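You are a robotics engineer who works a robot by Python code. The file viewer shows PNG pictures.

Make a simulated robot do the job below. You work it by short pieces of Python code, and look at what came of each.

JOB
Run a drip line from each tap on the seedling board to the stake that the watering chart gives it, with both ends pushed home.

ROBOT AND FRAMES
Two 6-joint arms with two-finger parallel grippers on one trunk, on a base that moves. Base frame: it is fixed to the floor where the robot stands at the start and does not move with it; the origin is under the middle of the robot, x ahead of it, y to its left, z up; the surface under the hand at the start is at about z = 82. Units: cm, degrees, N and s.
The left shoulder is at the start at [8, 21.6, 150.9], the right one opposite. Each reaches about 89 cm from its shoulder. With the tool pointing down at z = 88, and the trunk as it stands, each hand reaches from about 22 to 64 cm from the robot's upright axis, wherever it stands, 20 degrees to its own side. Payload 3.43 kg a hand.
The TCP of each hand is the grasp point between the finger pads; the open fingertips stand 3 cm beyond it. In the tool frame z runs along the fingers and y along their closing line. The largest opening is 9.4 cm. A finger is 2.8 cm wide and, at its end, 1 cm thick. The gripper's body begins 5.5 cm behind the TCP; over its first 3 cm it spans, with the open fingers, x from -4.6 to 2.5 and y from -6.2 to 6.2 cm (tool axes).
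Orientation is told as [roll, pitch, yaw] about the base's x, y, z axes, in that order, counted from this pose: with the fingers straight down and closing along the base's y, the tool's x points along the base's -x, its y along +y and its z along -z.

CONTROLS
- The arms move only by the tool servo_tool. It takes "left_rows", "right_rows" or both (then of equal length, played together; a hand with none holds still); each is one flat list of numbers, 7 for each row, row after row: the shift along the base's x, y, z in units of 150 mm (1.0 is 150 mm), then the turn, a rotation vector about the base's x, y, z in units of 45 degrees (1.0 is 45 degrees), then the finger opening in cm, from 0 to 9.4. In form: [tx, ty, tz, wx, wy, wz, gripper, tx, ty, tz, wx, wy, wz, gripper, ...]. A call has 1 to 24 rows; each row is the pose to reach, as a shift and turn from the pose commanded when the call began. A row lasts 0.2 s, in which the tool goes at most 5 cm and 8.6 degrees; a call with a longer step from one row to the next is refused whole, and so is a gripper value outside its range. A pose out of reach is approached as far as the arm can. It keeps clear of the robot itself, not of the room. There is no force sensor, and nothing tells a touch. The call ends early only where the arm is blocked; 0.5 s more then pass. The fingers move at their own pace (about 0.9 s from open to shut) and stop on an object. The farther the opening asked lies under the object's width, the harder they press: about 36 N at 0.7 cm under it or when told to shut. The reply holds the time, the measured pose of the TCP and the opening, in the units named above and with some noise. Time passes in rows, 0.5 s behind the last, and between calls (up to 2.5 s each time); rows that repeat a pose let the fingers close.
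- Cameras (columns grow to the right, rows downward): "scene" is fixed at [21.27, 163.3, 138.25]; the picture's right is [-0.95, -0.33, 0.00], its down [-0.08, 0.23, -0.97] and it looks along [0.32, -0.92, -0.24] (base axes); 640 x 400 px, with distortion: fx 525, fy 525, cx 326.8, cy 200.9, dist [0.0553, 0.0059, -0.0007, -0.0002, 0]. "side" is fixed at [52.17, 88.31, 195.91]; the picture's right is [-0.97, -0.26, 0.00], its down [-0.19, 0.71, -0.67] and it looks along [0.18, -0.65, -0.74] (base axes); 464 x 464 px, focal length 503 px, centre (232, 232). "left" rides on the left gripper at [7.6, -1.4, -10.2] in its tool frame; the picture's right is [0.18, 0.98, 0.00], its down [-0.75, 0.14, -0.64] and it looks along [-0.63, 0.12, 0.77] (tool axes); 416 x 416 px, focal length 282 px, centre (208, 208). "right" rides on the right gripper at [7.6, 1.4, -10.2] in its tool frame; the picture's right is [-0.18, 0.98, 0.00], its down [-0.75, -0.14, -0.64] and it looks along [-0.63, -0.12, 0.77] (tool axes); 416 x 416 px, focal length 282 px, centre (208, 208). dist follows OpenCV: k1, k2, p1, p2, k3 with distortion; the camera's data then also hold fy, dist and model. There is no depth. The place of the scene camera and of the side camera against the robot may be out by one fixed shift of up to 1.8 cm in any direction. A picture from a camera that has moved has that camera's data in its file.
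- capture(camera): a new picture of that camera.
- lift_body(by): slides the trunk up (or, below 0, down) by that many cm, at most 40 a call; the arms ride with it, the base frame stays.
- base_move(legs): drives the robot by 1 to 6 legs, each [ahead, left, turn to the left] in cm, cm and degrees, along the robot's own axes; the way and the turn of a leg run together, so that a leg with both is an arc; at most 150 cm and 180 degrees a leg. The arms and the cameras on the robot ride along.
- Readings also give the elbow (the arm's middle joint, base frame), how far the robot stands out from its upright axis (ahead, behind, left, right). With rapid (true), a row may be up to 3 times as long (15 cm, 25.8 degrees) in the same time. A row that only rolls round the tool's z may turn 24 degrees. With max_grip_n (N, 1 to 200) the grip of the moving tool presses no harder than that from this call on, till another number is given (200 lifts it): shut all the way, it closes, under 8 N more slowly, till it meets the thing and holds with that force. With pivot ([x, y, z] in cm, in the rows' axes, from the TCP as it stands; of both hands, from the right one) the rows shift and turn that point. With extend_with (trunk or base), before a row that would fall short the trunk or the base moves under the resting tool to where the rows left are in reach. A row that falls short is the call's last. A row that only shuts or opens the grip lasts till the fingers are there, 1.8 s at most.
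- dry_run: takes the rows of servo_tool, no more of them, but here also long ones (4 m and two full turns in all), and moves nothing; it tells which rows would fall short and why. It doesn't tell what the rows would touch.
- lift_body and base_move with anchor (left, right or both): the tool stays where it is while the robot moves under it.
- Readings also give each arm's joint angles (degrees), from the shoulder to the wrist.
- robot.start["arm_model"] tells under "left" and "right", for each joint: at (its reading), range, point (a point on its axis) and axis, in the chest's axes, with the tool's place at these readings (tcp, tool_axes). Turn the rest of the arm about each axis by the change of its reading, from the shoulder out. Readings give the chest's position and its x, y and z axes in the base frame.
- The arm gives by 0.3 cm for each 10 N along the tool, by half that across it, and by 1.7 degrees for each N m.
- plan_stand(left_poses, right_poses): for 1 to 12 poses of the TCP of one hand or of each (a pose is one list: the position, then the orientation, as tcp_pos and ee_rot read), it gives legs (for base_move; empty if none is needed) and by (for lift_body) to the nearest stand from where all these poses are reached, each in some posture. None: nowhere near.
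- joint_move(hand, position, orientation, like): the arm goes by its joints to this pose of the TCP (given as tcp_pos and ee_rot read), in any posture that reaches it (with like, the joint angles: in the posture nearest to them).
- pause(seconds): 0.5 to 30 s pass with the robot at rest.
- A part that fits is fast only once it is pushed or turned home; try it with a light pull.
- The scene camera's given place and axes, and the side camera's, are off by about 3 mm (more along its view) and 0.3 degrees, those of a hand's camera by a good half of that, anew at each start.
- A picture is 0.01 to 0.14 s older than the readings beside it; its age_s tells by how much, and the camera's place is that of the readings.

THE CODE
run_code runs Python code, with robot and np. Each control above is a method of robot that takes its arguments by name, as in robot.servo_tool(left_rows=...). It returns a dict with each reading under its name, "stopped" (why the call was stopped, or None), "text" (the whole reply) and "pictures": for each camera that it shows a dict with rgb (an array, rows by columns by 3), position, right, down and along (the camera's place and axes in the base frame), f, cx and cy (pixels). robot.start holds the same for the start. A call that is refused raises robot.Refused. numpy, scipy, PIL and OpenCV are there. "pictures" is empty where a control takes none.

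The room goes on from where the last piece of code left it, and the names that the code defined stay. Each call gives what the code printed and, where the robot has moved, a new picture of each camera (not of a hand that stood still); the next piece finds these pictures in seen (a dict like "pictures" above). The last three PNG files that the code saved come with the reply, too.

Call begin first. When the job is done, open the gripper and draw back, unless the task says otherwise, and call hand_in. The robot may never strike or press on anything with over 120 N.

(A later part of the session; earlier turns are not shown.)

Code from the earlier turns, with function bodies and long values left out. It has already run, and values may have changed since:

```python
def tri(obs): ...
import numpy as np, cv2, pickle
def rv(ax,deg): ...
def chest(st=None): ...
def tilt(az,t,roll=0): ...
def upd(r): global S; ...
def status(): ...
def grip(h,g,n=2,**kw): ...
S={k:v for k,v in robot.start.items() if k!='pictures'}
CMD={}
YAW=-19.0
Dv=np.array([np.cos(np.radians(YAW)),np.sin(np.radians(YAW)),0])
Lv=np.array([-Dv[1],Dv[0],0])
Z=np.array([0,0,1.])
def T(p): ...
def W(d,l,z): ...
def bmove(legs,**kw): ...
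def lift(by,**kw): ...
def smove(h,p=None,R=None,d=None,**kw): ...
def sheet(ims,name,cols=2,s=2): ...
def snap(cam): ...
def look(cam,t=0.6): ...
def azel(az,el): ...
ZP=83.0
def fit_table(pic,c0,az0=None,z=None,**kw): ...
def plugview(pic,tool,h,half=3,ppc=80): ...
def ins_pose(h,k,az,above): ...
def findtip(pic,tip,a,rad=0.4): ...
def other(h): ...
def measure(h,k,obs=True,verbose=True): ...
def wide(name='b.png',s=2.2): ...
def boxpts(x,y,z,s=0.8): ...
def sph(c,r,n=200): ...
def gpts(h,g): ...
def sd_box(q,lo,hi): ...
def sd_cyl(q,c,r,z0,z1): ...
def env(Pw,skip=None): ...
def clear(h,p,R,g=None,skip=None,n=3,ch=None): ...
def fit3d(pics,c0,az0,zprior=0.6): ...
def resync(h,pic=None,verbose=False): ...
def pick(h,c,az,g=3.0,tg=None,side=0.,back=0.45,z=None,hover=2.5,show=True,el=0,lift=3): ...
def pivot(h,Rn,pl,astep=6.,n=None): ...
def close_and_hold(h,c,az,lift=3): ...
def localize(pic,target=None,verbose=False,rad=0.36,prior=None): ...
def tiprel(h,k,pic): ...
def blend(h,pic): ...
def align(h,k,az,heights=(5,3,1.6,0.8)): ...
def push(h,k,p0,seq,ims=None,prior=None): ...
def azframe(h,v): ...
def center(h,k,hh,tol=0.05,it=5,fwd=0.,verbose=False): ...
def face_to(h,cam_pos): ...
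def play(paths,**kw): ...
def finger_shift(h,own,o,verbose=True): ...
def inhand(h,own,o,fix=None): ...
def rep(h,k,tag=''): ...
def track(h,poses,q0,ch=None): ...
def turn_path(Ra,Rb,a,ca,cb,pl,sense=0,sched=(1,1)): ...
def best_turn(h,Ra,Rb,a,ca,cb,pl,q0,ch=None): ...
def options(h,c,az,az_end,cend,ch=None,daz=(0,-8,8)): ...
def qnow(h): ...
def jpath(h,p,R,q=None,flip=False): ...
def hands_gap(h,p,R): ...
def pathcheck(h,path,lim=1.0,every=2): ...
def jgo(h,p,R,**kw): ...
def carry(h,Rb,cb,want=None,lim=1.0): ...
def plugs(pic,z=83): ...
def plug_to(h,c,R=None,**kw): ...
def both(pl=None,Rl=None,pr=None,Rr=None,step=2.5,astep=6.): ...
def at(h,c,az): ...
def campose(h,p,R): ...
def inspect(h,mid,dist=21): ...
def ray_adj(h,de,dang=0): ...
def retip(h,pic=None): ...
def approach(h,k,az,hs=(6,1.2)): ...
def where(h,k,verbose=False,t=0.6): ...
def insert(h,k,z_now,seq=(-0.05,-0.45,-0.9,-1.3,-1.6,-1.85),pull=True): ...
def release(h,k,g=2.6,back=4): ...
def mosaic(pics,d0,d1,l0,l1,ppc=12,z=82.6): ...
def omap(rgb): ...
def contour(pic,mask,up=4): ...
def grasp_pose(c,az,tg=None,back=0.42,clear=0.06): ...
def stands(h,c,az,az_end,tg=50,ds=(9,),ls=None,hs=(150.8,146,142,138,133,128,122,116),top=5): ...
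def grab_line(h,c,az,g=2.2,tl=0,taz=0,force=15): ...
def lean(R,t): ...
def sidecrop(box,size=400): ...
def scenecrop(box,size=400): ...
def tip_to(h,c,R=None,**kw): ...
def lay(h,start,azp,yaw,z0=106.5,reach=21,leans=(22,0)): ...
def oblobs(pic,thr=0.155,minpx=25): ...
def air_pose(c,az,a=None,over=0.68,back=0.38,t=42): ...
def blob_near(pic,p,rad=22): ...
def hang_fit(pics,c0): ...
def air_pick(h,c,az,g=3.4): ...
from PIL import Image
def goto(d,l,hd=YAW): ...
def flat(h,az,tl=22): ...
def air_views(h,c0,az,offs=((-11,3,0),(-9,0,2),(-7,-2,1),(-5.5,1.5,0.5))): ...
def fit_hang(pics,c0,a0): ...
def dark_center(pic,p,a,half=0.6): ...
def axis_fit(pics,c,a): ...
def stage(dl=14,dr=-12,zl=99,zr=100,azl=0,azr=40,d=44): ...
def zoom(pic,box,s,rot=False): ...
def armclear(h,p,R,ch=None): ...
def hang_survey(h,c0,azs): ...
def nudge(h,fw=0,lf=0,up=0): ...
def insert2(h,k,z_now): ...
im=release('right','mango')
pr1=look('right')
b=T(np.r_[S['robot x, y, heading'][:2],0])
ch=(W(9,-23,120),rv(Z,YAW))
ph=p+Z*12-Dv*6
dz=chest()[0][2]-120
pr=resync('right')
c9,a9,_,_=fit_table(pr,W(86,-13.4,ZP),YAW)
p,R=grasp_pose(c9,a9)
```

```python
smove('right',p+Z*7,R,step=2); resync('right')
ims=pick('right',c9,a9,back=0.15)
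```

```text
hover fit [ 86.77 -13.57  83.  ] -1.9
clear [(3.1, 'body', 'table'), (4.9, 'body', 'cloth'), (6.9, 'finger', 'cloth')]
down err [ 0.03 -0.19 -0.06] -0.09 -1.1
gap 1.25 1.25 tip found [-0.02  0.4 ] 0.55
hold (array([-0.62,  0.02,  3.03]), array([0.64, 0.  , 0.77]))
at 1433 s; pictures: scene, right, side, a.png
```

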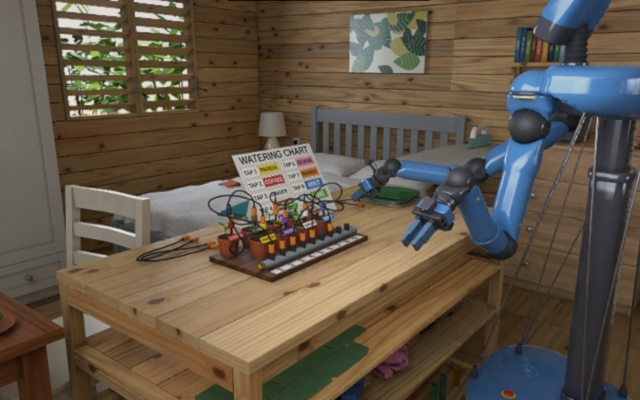

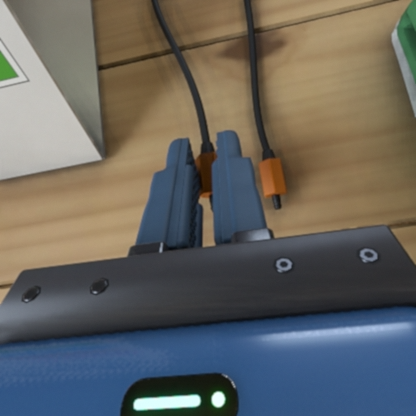

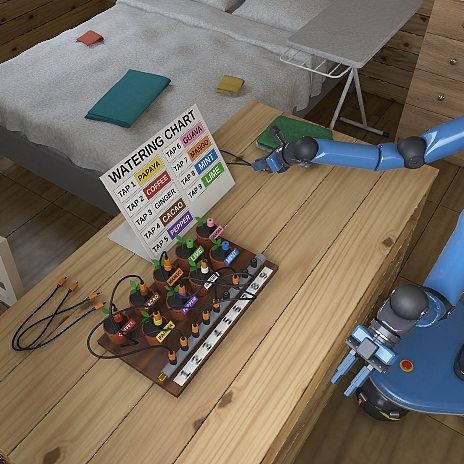

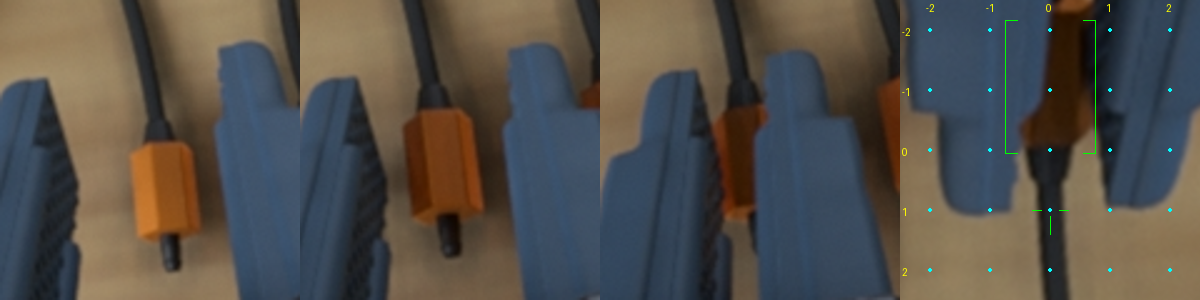

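```python
lift(28.5); resync('right'); resync('left')
ch=(W(-2,-24,150.3),rv(Z,YAW))
for az in (-20,-10,0):
  for t in (60,70):
    for d,l,z in ((58,-20,137),(62,-22,137),(62,-22,141)):
        print(az,t,d,l,z,armclear('right',W(d,l,z),tilt(YAW+az,t,180),ch))
wide('w.png',2)
```

```text
-20 60 58 -20 137 ([-42.0, 38.0, 0.0, 105.0, -51.0, -99.0, -147.0], 16, 'elbow', [25.0, -29.0, 124.0], 'wrist', [41.0, -14.0, 147.0], 'table', 36.0)
-20 60 62 -22 137 ([-37.0, 40.0, 0.0, 100.0, -47.0, -95.0, -148.0], 20, 'elbow', [27.0, -30.0, 125.0], 'wrist', [45.0, -16.0, 147.0], 'table', 36.5)
-20 60 62 -22 141 ([-37.0, 45.0, 0.0, 101.0, -47.0, -98.0, -151.0], 17, 'elbow', [28.0, -29.0, 127.0], 'wrist', [45.0, -16.0, 151.0], 'table', 38.4)
-20 70 58 -20 137 ([-43.0, 34.0, 0.0, 106.0, -57.0, -89.0, -144.0], 26, 'elbow', [23.0, -30.0, 122.0], 'wrist', [40.0, -13.0, 144.0], 'table', 34.8)
-20 70 62 -22 137 ([-38.0, 36.0, 0.0, 102.0, -53.0, -85.0, -145.0], 27, 'elbow', [25.0, -30.0, 123.0], 'wrist', [44.0, -15.0, 144.0], 'table', 35.0)
-20 70 62 -22 141 ([-38.0, 40.0, 0.0, 102.0, -53.0, -88.0, -149.0], 23, 'elbow', [27.0, -29.0, 125.0], 'wrist', [44.0, -15.0, 148.0], 'table', 36.5)
-10 60 58 -20 137 ([-40.0, 36.0, 0.0, 111.0, -42.0, -96.0, -155.0], 17, 'elbow', [25.0, -30.0, 123.0], 'wrist', [41.0, -17.0, 147.0], 'table', 35.0)
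-10 60 62 -22 137 ([-35.0, 38.0, 0.0, 106.0, -38.0, -92.0, -155.0], 17, 'elbow', [27.0, -31.0, 124.0], 'wrist', [45.0, -19.0, 147.0], 'table', 35.4)
-10 60 62 -22 141 ([-35.0, 42.0, 0.0, 106.0, -38.0, -96.0, -158.0], 14, 'elbow', [28.0, -30.0, 126.0], 'wrist', [45.0, -19.0, 151.0], 'table', 37.2)
-10 70 58 -20 137 ([-41.0, 31.0, 0.0, 112.0, -47.0, -85.0, -152.0], 20, 'elbow', [22.0, -31.0, 121.0], 'wrist', [39.0, -17.0, 144.0], 'table', 33.8)
-10 70 62 -22 137 ([-36.0, 33.0, 0.0, 108.0, -43.0, -81.0, -152.0], 20, 'elbow', [24.0, -32.0, 122.0], 'wrist', [43.0, -19.0, 144.0], 'table', 33.9)
-10 70 62 -22 141 ([-36.0, 37.0, 0.0, 109.0, -43.0, -85.0, -156.0], 16, 'elbow', [26.0, -31.0, 124.0], 'wrist', [43.0, -19.0, 148.0], 'table', 35.4)
0 60 58 -20 137 ([-37.0, 33.0, 0.0, 115.0, -31.0, -94.0, -162.0], 10, 'elbow', [24.0, -32.0, 122.0], 'wrist', [40.0, -20.0, 147.0], 'table', 34.1)
0 60 62 -22 137 ([-32.0, 36.0, 0.0, 110.0, -27.0, -90.0, -163.0], 9, 'elbow', [27.0, -33.0, 123.0], 'wrist', [44.0, -22.0, 147.0], 'table', 34.5)
0 60 62 -22 141 ([-32.0, 41.0, 0.0, 111.0, -27.0, -95.0, -165.0], 7, 'elbow', [28.0, -32.0, 125.0], 'wrist', [44.0, -22.0, 151.0], 'table', 36.4)
0 70 58 -20 137 ([-38.0, 28.0, 0.0, 117.0, -36.0, -82.0, -159.0], 13, 'elbow', [22.0, -33.0, 120.0], 'wrist', [39.0, -20.0, 144.0], 'table', 33.0)
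0 70 62 -22 137 ([-33.0, 30.0, 0.0, 112.0, -31.0, -78.0, -161.0], 11, 'elbow', [24.0, -34.0, 121.0], 'wrist', [43.0, -22.0, 144.0], 'table', 33.1)
0 70 62 -22 141 ([-33.0, 35.0, 0.0, 113.0, -31.0, -83.0, -164.0], 8, 'elbow', [26.0, -33.0, 123.0], 'wrist', [43.0, -22.0, 148.0], 'table', 34.5)
at 1438 s; pictures: scene, right, left, side, w.png
```

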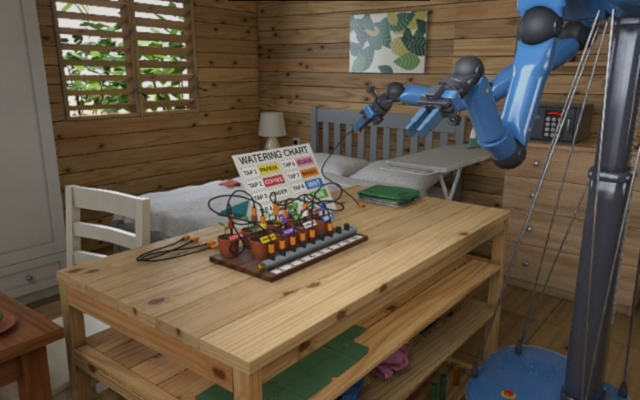

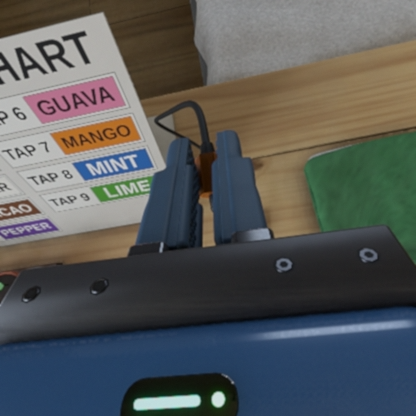

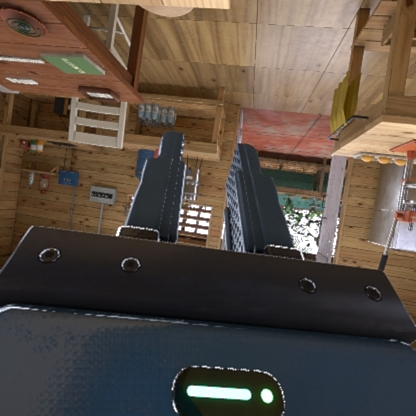

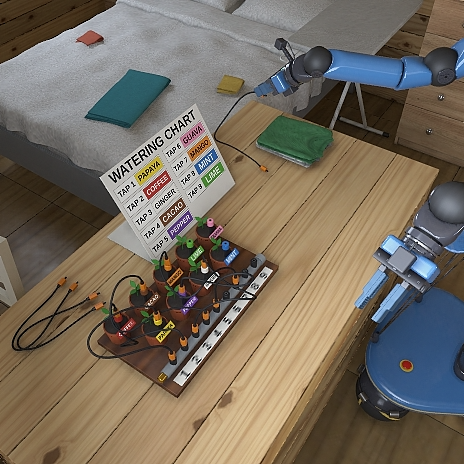

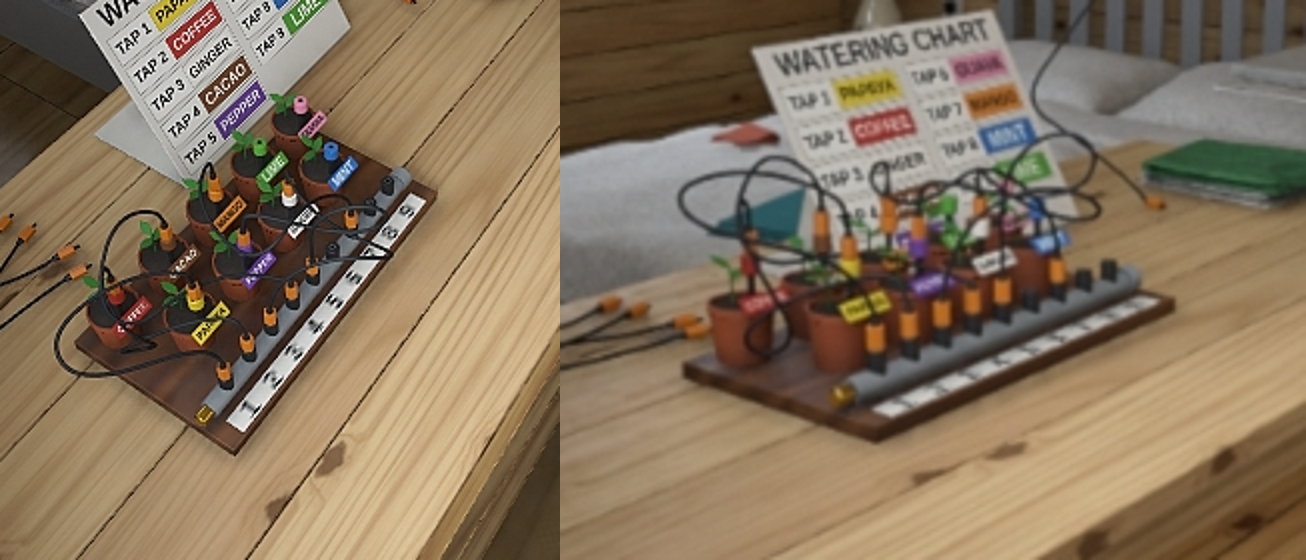

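```python
smove('right',W(76,-18,138),tilt(YAW-15,60,180),step=2)
smove('right',W(66,-24,140),tilt(YAW-20,62,180),step=2)
goto(-3,-19.4)
print(T(CMD['right'][0]))
jgo('left',W(46,10,106),tilt(YAW-20,42,0)); grip('left',9.4,n=1)
upd(robot.pause(seconds=2)); sd=snap('side'); sc=snap('scene'); pl=snap('left')
print([(round(b[0],1),round(b[1],1),b[2]) for b in oblobs(pl)])
```

```text
base [-8.7, -17.61, -18.9] [ -2.49 -19.48   0.  ]
resync left [ 0.   -0.38  0.1 ] 0.25
resync right [ 0.01 -0.77 -0.08] 0.32
[ 54.47 -19.53 139.92]
left path: clear (22.9, 'finger', 'board') hands 20.8 tip z min 102.8
[(np.float64(369.8), np.float64(7.0), 852), (np.float64(333.2), np.float64(80.1), 565), (np.float64(387.8), np.float64(105.7), 945), (np.float64(333.7), np.float64(131.9), 624), (np.float64(413.3), np.float64(136.2), 26), (np.float64(13.7), np.float64(149.7), 176), (np.float64(150.7), np.float64(184.3), 29), (np.float64(222.6), np.float64(207.5), 495), (np.float64(119.8), np.float64(214.5), 375)]
at 1456 s; pictures: scene, right, left, side
```

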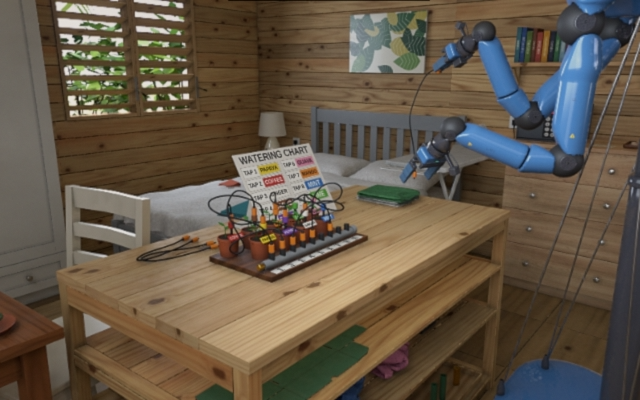

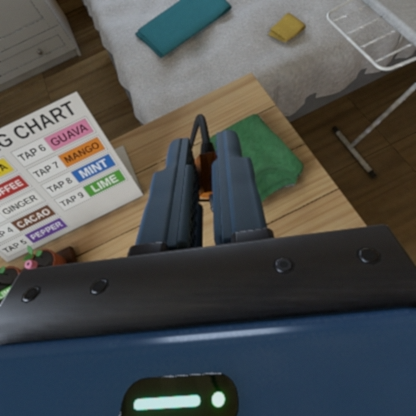

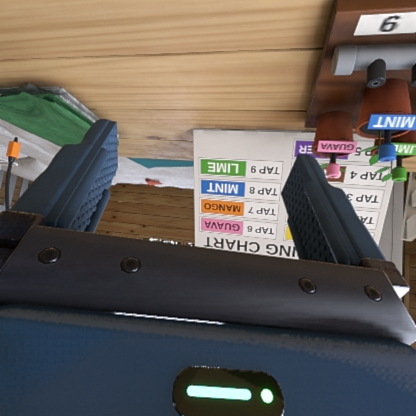

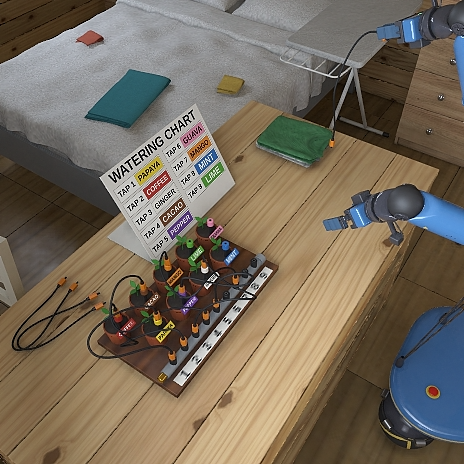

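```python
c0,e=tri([(sd,331.5,144),(pl,13.7,149.7)]); print(T(c0),e)
for az in (-50,-25,0):
    p,R,_=air_pose(c0,az); print(az,armclear('left',p,R),hands_gap('left',p,R))
c,a,P=hang_survey('left',c0,(-50,-25,0))
```

```text
[ 65.93 -24.04  97.17] [array([ 1.9, -1.2]), array([ 5.2, -1.3])]
-50 ([-15.0, 29.0, 0.0, 57.0, 28.0, -53.0, -45.0], 42, 'elbow', [25.0, -3.0, 120.0], 'wrist', [56.0, -12.0, 114.0], 'table', 26.9) 8.219254861178184
-25 ([-23.0, 24.0, 0.0, 65.0, 2.0, -47.0, -3.0], 50, 'elbow', [22.0, -5.0, 118.0], 'wrist', [51.0, -17.0, 114.0], 'table', 26.9) 6.233259951213863
0 ([-30.0, 28.0, 0.0, 59.0, -25.0, -52.0, 40.0], 44, 'elbow', [23.0, -8.0, 120.0], 'wrist', [50.0, -24.0, 114.0], 'table', 26.9) 3.020190694544899
[189. 176. 427.] [197. 170.]
[185. 167. 501.] [201. 163.]
[ 66.52 -25.59  97.37] [[0.0, -0.5], [-0.1, 0.5]]
[202. 164. 633.] [202. 164.]
[ 66.49 -25.57  97.36] [[-0.1, -0.7], [0.0, 0.3], [-0.1, 0.5]]
0.42 0.76 0.3
0.4 0.73 1.6
0.42 0.55 -0.8
0.4 0.76 0.5
0.4 0.73 1.5
0.42 0.55 -0.9
axis [-0.03  0.   -1.  ]
at 1464 s; pictures: scene, left, side, b.png
```

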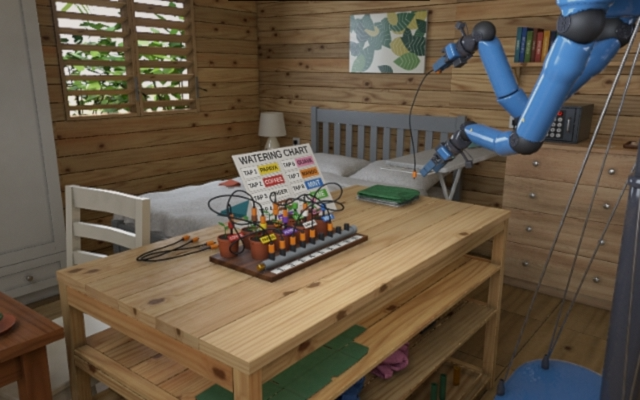

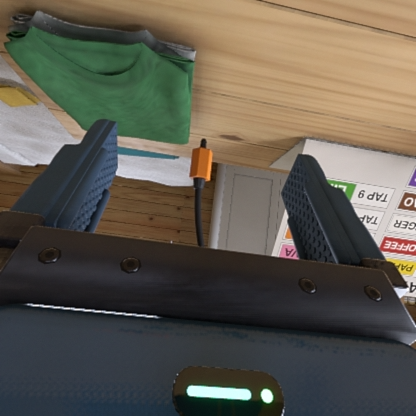

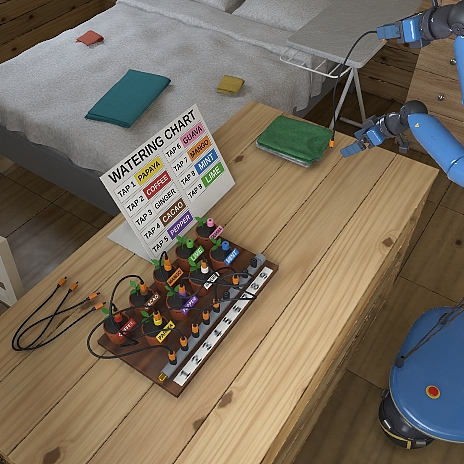

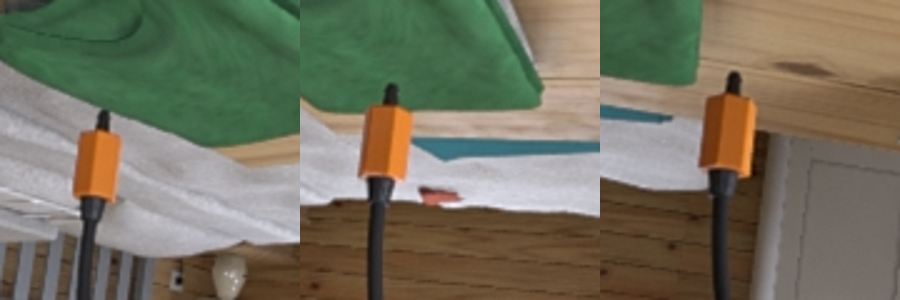

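```python
p,R,_=air_pose(c,-45); smove('left',p-azel(YAW-45,0)*6+Z*1,R,step=2)
ims=air_pick('left',c,-45); sheet(ims,'b.png',3,1)
```

```text
hands 7.0030321260622115 [(9.8, 'finger', 'cloth'), (16.5, 'cam', 'table'), (17.6, 'body', 'cloth')]
tip off [ 0.    0.05 -0.05] score 0.57 fwd -0.06
left own tip [0.03 0.  ] 0.75
gap 1.43 1.43
(array([-0.64, -0.02,  2.83]), array([0.67, 0.  , 0.74]))
at 1473 s; pictures: scene, left, side, b.png
```

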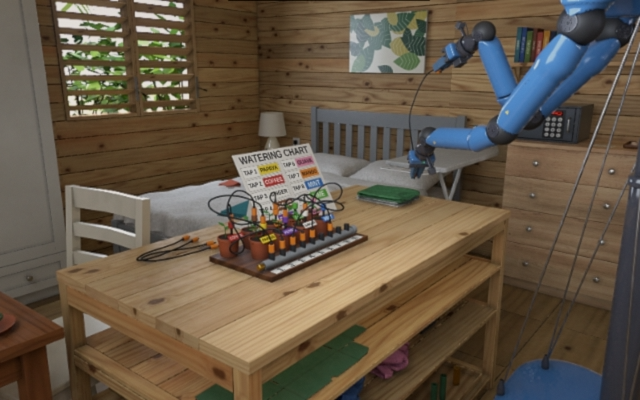

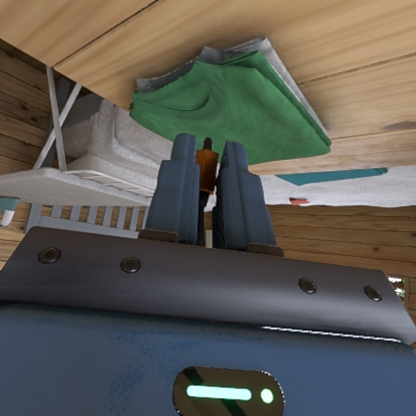

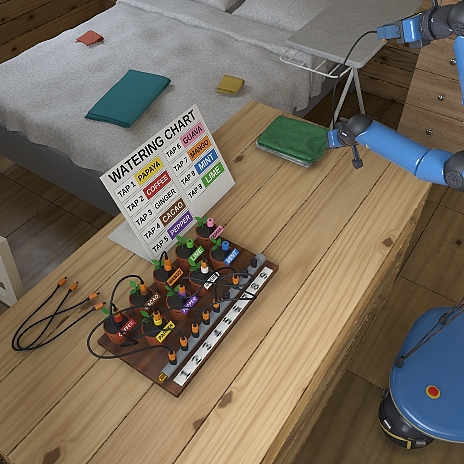

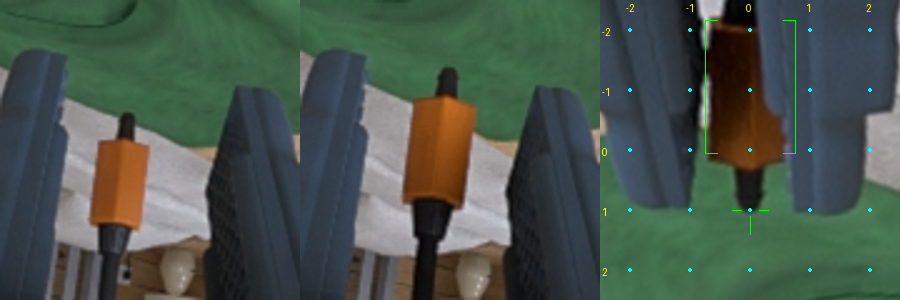

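```python
pl_,Rl_=at('left',W(58,-4,100),-35); both(pl_,Rl_,W(57,-26,135),tilt(YAW-20,60,180))
pl_,Rl_=at('left',W(55,2,108),-35); both(pl_,Rl_,W(55,-26,110),tilt(YAW-20,50,180))
both(None,None,W(54,-22,87.5),tilt(YAW-20,45,180))
grip('right',4,n=2); smove('right',d=Z*8-Dv*4-Lv*10,step=2)
sidecrop((230,110,440,320),700).save('a.png')
```

```text
at 1486 s; pictures: scene, right, left, side, a.png
```

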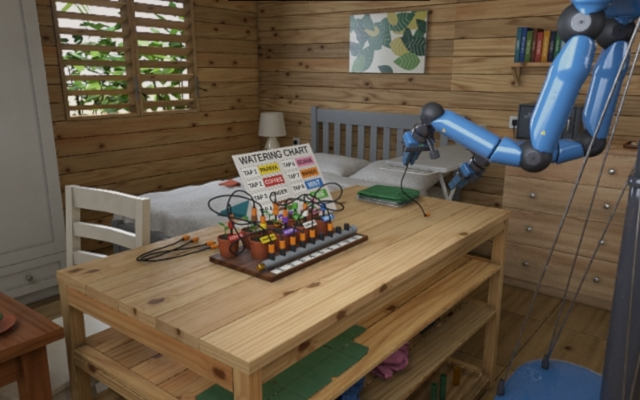

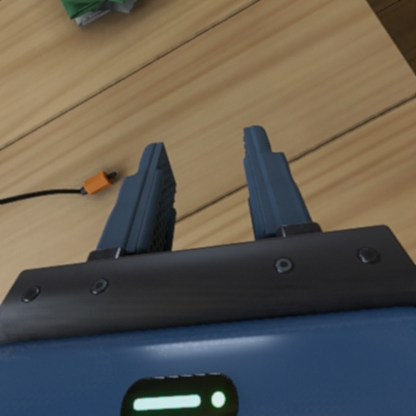

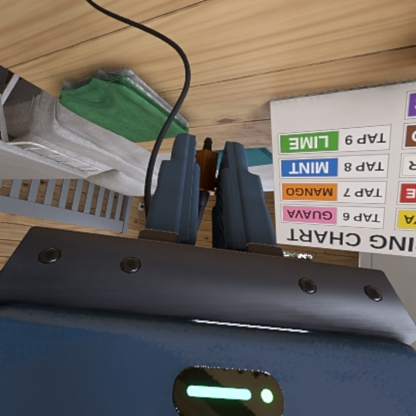

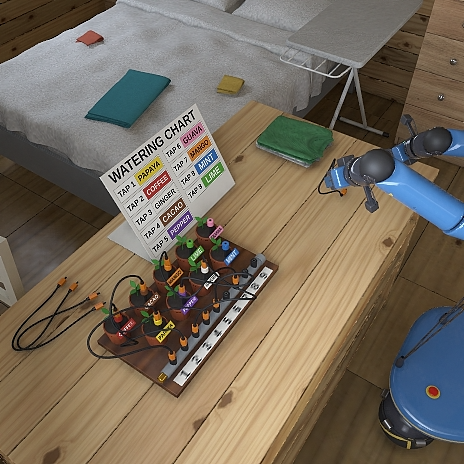

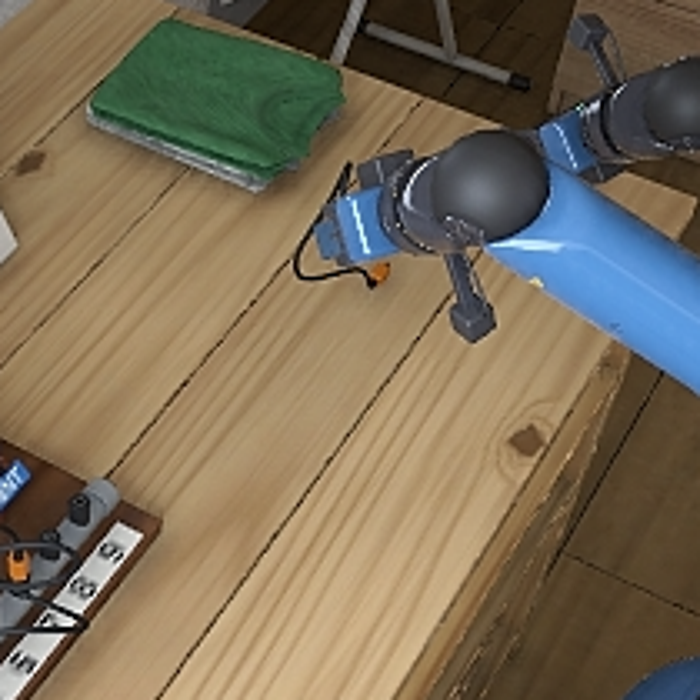

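```python
smove('right',W(50,-42,102),step=2.5)
jgo('right',W(44,-44,104),tilt(YAW+35,42,0)); grip('right',9.4,n=1)
smove('left',W(55,-4,122),flat('left',-35,12),step=2)
smove('left',W(52,-9,134),flat('left',-35),step=2)
upd(robot.pause(seconds=2.5)); sd=snap('side'); pr=snap('right')
print([(round(b[0],1),round(b[1],1),b[2]) for b in oblobs(pr)])
```

```text
right path: clear (19.2, 'body', 'table') hands 31.7 tip z min 97.7
[(np.float64(394.3), np.float64(152.0), 374), (np.float64(396.2), np.float64(185.4), 65), (np.float64(412.6), np.float64(187.3), 29), (np.float64(254.7), np.float64(213.7), 239)]
at 1499 s; pictures: scene, right, left, side
```

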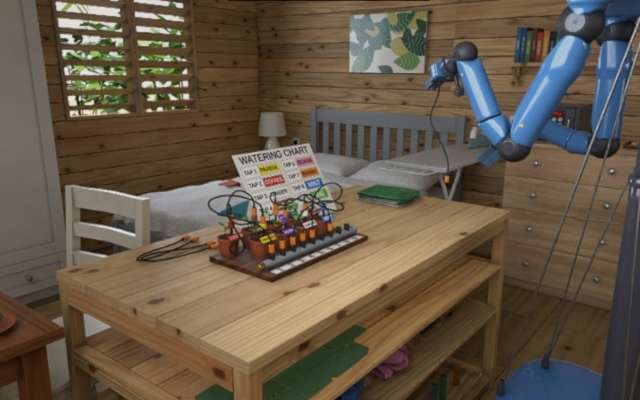

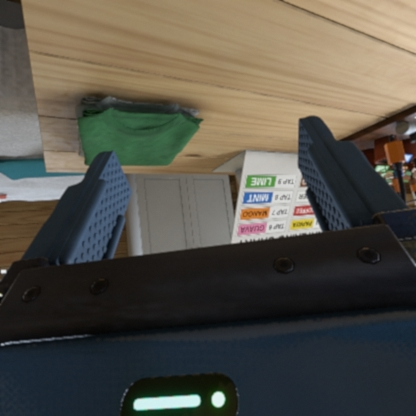

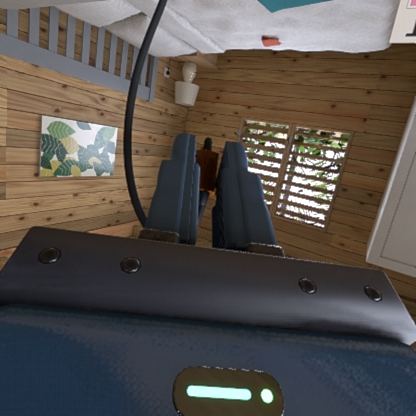

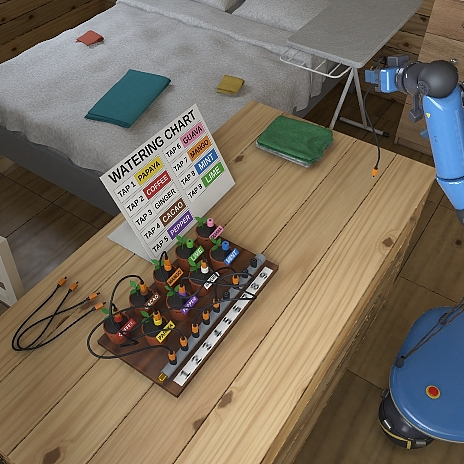

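```python
c0,e=tri([(sd,374.5,173),(pr,394.3,152)]); print(T(c0),e)
for az in (5,30,55):
    p,R,_=air_pose(c0,az); print(az,armclear('right',p,R),hands_gap('right',p,R))
c,a,P=hang_survey('right',c0,(55,30,5))
```

```text
[ 49.34 -16.8   98.29] [array([-0.7, -1.2]), array([ 3.2, -3. ])]
5 ([-39.0, 1.0, 0.0, 98.0, -25.0, -65.0, 38.0], 49, 'elbow', [9.0, -38.0, 114.0], 'wrist', [33.0, -18.0, 115.0], 'table', 28.1) 12.272361172405127
30 ([-29.0, -2.0, 0.0, 102.0, 1.0, -58.0, -2.0], 45, 'elbow', [7.0, -40.0, 114.0], 'wrist', [35.0, -25.0, 115.0], 'table', 28.0) 19.020901038904665
55 ([-18.0, 2.0, 0.0, 98.0, 26.0, -66.0, -41.0], 49, 'elbow', [10.0, -40.0, 114.0], 'wrist', [40.0, -30.0, 115.0], 'table', 27.6) 22.66907613211533
[209. 172. 551.] [217. 168.]
[197. 170. 636.] [213. 164.]
[ 49.04 -18.24  98.84] [[0.0, 0.2], [-0.0, -0.2]]
[215. 163. 606.] [212. 163.]
[ 49.22 -18.08  98.79] [[-0.5, 0.3], [1.0, -0.2], [-0.6, -0.1]]
0.37 0.7 -0.7
0.4 0.76 -0.2
0.38 0.52 -1.9
0.37 0.7 -0.6
0.38 0.76 -0.1
0.4 0.52 -2.1
axis [ 0.02  0.03 -1.  ]
at 1508 s; pictures: scene, right, side, b.png
```

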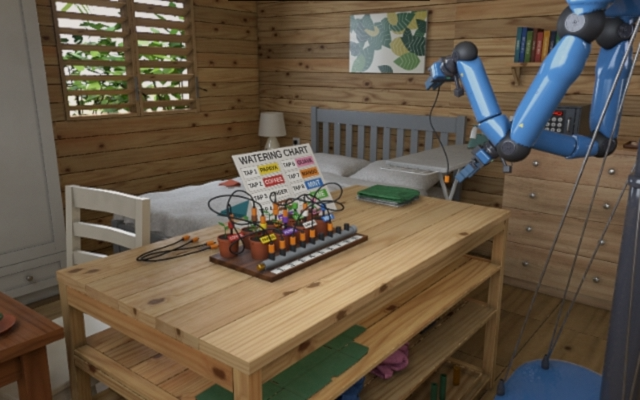

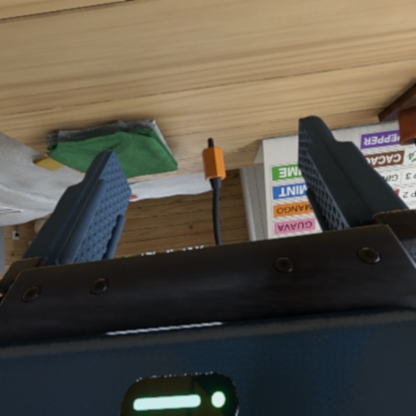

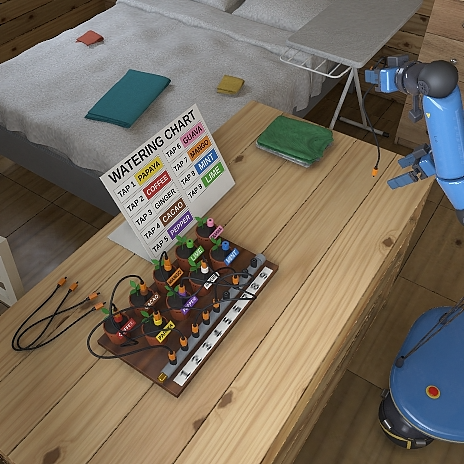

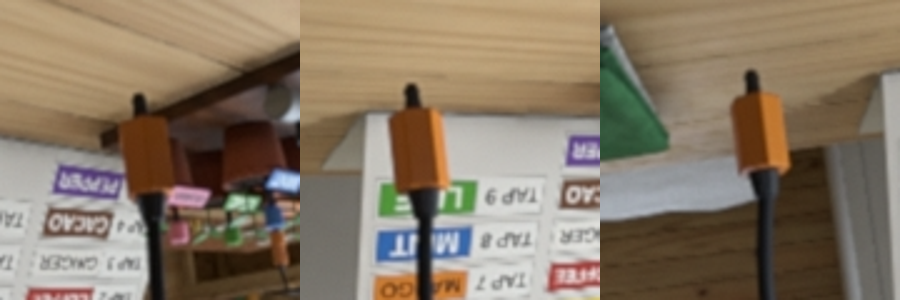

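```python
ims=air_pick('right',c,5); sheet(ims,'b.png',3,1)
pr_,Rr_=at('right',W(49,-27,98),20); both(W(53,-6,121),flat('left',-30,12),pr_,Rr_)
pl_,Rl_=at('left',W(49,-7,97),-15); pr_,Rr_=at('right',W(49,-32,97),30); both(pl_,Rl_,pr_,Rr_)
def inspect_both():
    b=T(np.r_[S['robot x, y, heading'][:2],0])
    im1,own,ob=inspect('left',W(b[0]+48,b[1]+4,90.5)); tl=retip('left',own)
    im2,own2,ob2=inspect('right',W(b[0]+48,b[1]-4,90.5)); tr=retip('right',own2)
    sheet([im1,im2,plugview(own,own['tool'],'left')[0],plugview(own2,own2['tool'],'right')[0]],'a.png',4,1); return tl,tr
tl,tr=inspect_both()
```

```text
hands 13.316980536091544 [(18.2, 'cam', 'table'), (20.6, 'body', 'table'), (23.6, 'wrist', 'table')]
tip off [-0.   -0.15  0.22] score 1.06 fwd 0.07
right own tip [-0.05 -0.1 ] 1.03
gap 1.29 1.29
(array([-0.71,  0.05,  2.76]), array([0.67, 0.  , 0.74]))
obs tip [ 0.03 -0.07] 1.05 e in tool [-0.74  0.    0.67]
finger edges: end -0.01 +x side 0.03
finger shift along e,a -0.03 0.01
left own tip [-0.02  0.  ] 1.19
obs tip [-0.07 -0.1 ] 0.87 e in tool [ 0.74 -0.01 -0.67]
finger edges: end -0.03 +x side 0.05
finger shift along e,a -0.06 0.01
right own tip [0. 0.] 1.14
at 1531 s; pictures: scene, right, left, side, b.png, a.png
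```

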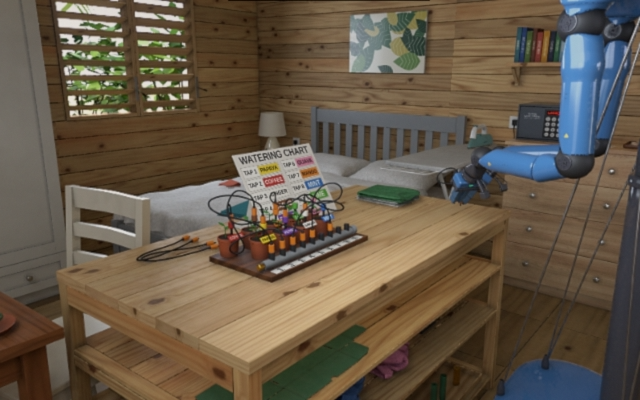

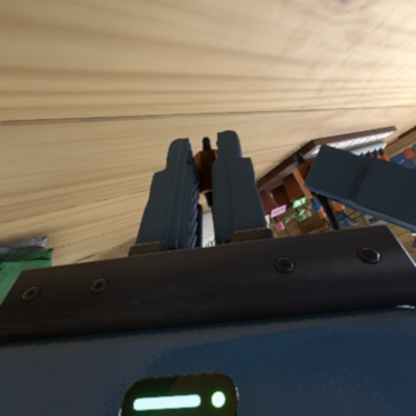

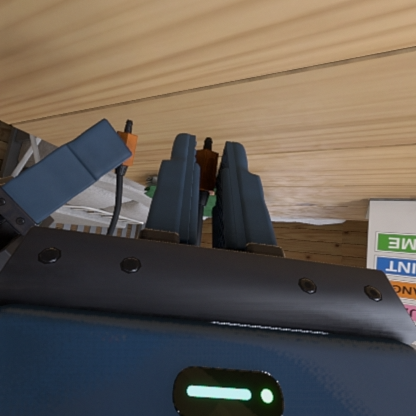

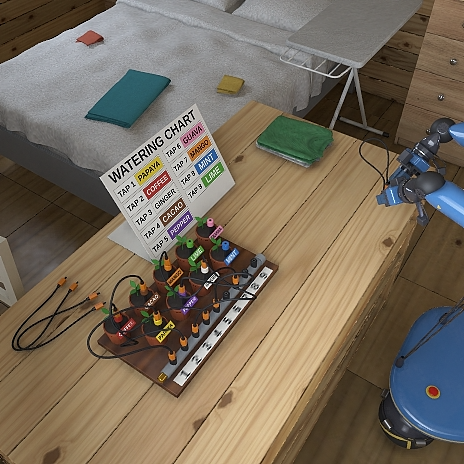

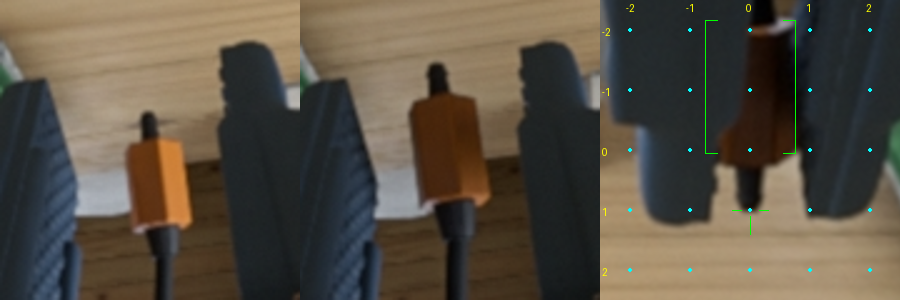

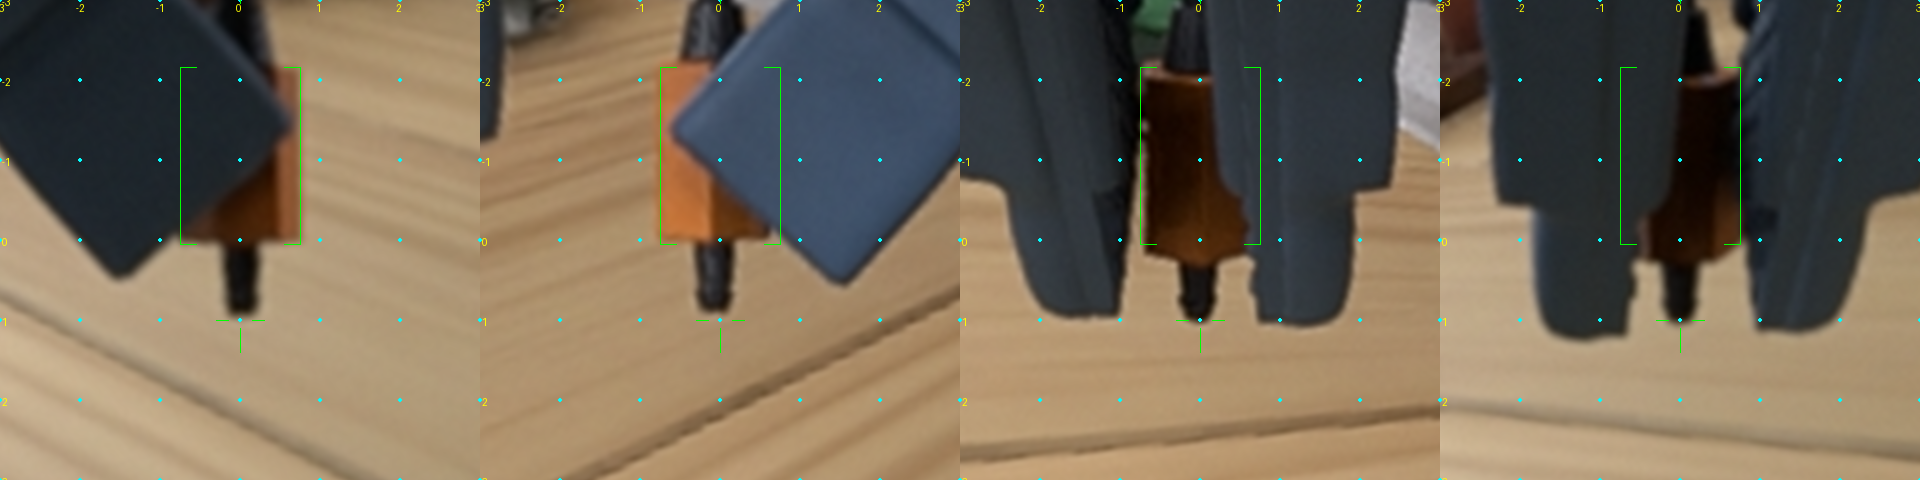

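```python
ray_adj('right',0.06)
stage(dl=12,dr=-15,zl=95,zr=100,azl=10,azr=45,d=43)
goto(8.3,13)
both(*at('left',W(60.5,26,92.2),12),*at('right',W(56,1,100),45)); resync('left')
ims=approach('left',8,12,hs=(2.0,1.0)); sheet(ims,'a.png',3,1)
```

```text
right hold (array([-0.74,  0.04,  2.81]), array([0.67, 0.  , 0.74]))
base [12.03, 9.66, -19.0] [ 8.23 13.05  0.  ]
resync left [-0.29 -0.09  0.2 ] 0.28
reach [-17.   1.   0.  81. -27. -46.  42.] 66 clear [(1.3, 'finger', 'pipe'), (1.7, 'finger', 7), (1.8, 'finger', 9)] hands 17.6
 fwd,left,up [-0.09  0.11  1.14] [6, 8, 9]
 fwd,left,up [0.09 0.02 0.29] [6, 8, 9]
 fwd,left,up [ 0.02 -0.04  0.32] [6, 8, 9]
at 1546 s; pictures: scene, right, left, side, a.png
```

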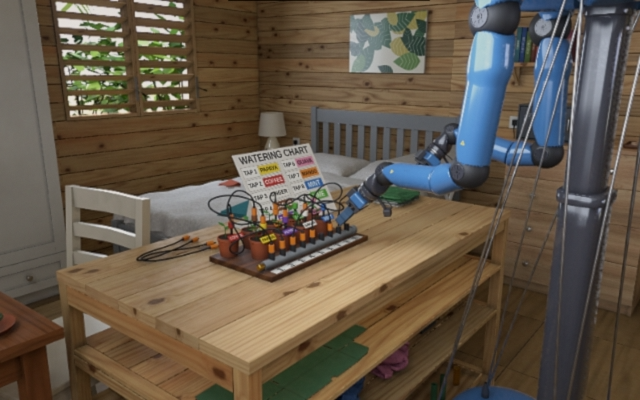

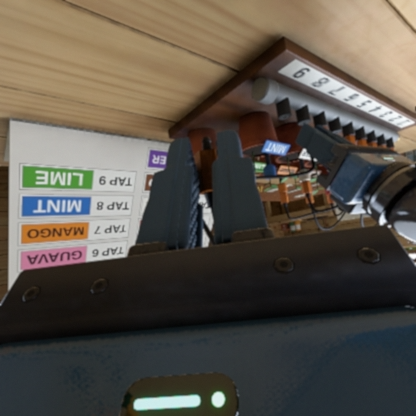

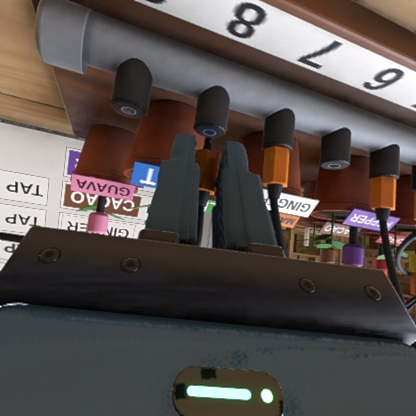

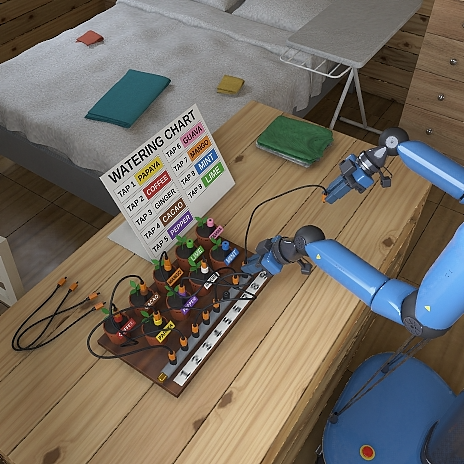

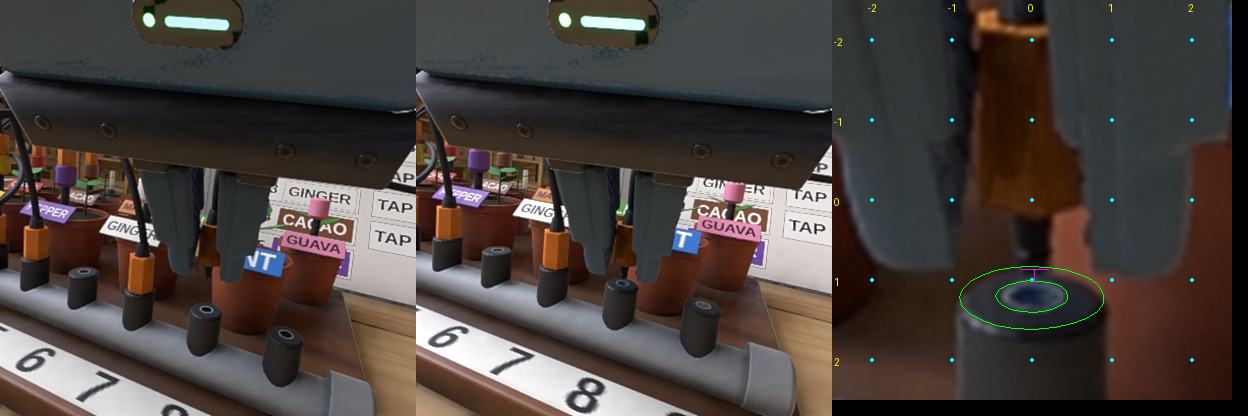

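```python
ok,zc,ims=insert2('left',8,0.32); print(ok,zc)
if ok:
    ims.append(release('left',8)); smove('left',d=-azel(YAW+12,0)*9+Z*1,step=2)
sheet(ims,'a.png',7,1); wide('w.png',2.4)
```

```text
-0.05 [-0.02 -0.03 -0.1 ] [6, 9] ang 0.32 gap 1.38
-0.45 [-0.03 -0.03 -0.29] [6, 9] ang 0.55 gap 1.38
-0.9 [-0.06 -0.03 -0.47] [6, 9] ang 0.64 gap 1.38
-1.3 [-0.03 -0.02 -0.87] [6, 9] ang 0.65 gap 1.38
-1.6 [ 0.02 -0.03 -0.98] [9] ang 0.72 gap 1.38
-1.85 [-0.01 -0.02 -0.96] [9] ang 1.1 gap 1.38
try -0.85 [-0.01 -0.03 -0.97]
try -1.8 [-0.03 -0.01 -0.97]
try -1.15 [ 0.02 -0.03 -0.98]
True -1.15
at 1563 s; pictures: scene, left, side, a.png, w.png
```

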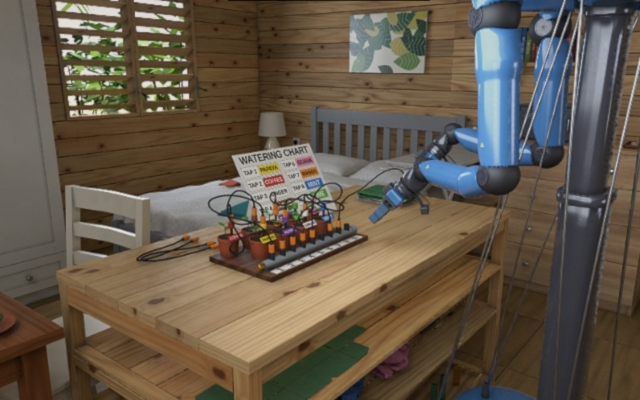

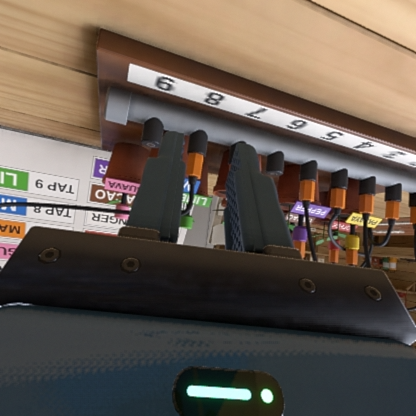

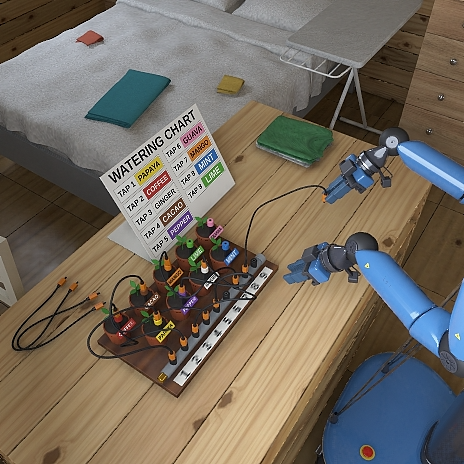

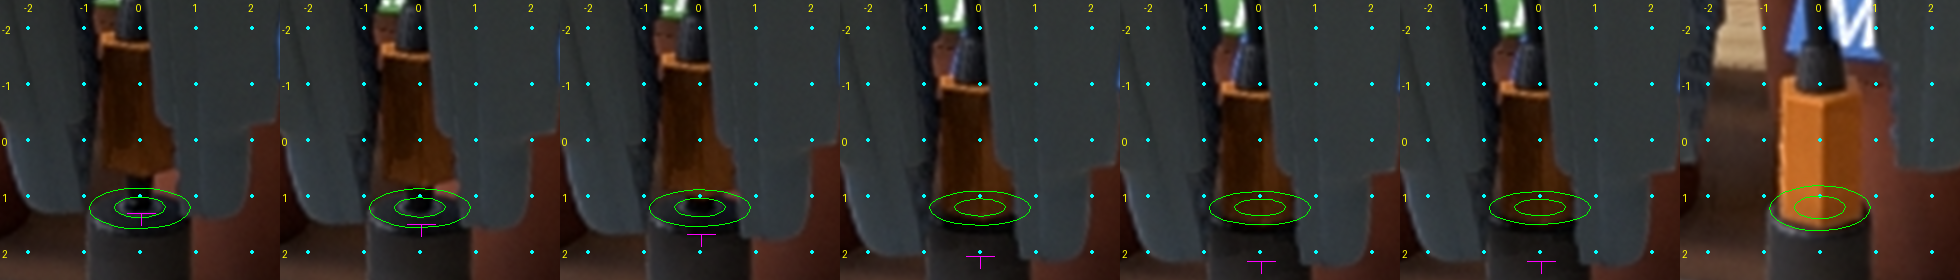

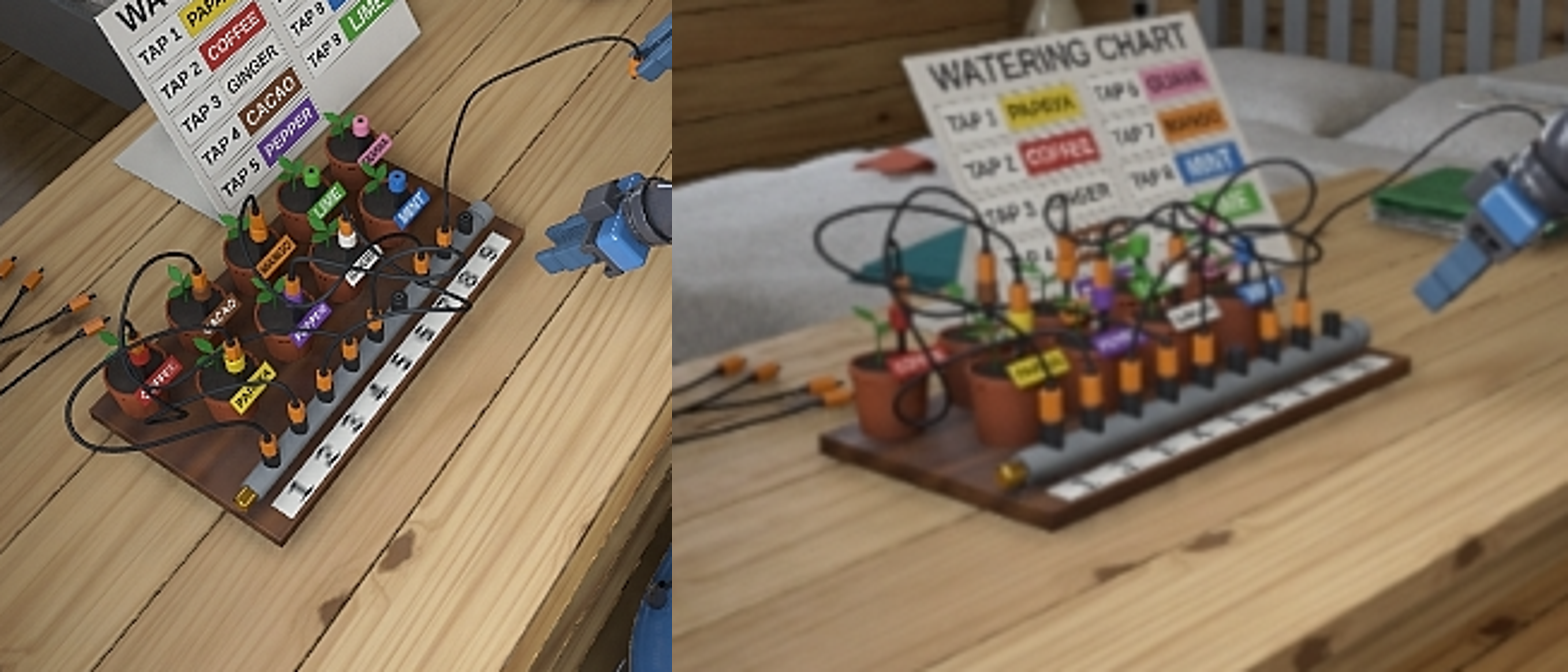

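```python
smove('left',W(52,22,104),tilt(YAW+10,42,0),step=2.5)
smove('left',W(56,28,118),tilt(YAW+10,50,0),step=2.5)
jgo('left',W(32,80,122),tilt(YAW+70,45,0))
bmove([[0,14,0]],anchor='right'); resync('left'); resync('right')
lift(-4,anchor='right'); resync('left'); resync('right')
for az in (50,65,80): print(az,armclear('right',*ins_pose('right','mint',az,-2)))
both(None,None,*at('right',W(72,2,103),62)); look('right'); im0=sidecrop((170,140,350,320),500)
both(None,None,*at('right',W(76,13,103),70)); look('right'); im1=sidecrop((170,140,350,320),500)
sheet([im0,im1,scenecrop((250,140,400,260),500)],'a.png',3,1)
```

```text
left path: clear (21.1, 'finger', 'ginger') hands 24.5 tip z min 115.1
base [16.61, 22.51, -19.1] [ 8.38 26.69  0.  ]
50 ([-11.0, 17.0, 0.0, 77.0, 28.0, -62.0, -45.0], 53, 'elbow', [30.0, 8.0, 113.0], 'wrist', [62.0, 14.0, 111.0], 'pot mint', 17.6)
65 ([-8.0, 23.0, 0.0, 68.0, 37.0, -70.0, -64.0], 45, 'elbow', [34.0, 8.0, 114.0], 'wrist', [65.0, 12.0, 111.0], 'pot mint', 17.8)
80 ([-6.0, 31.0, 0.0, 55.0, 41.0, -77.0, -80.0], 38, 'elbow', [38.0, 7.0, 117.0], 'wrist', [69.0, 11.0, 111.0], 'pot guava', 17.3)
at 1584 s; pictures: scene, right, left, side, a.png
```

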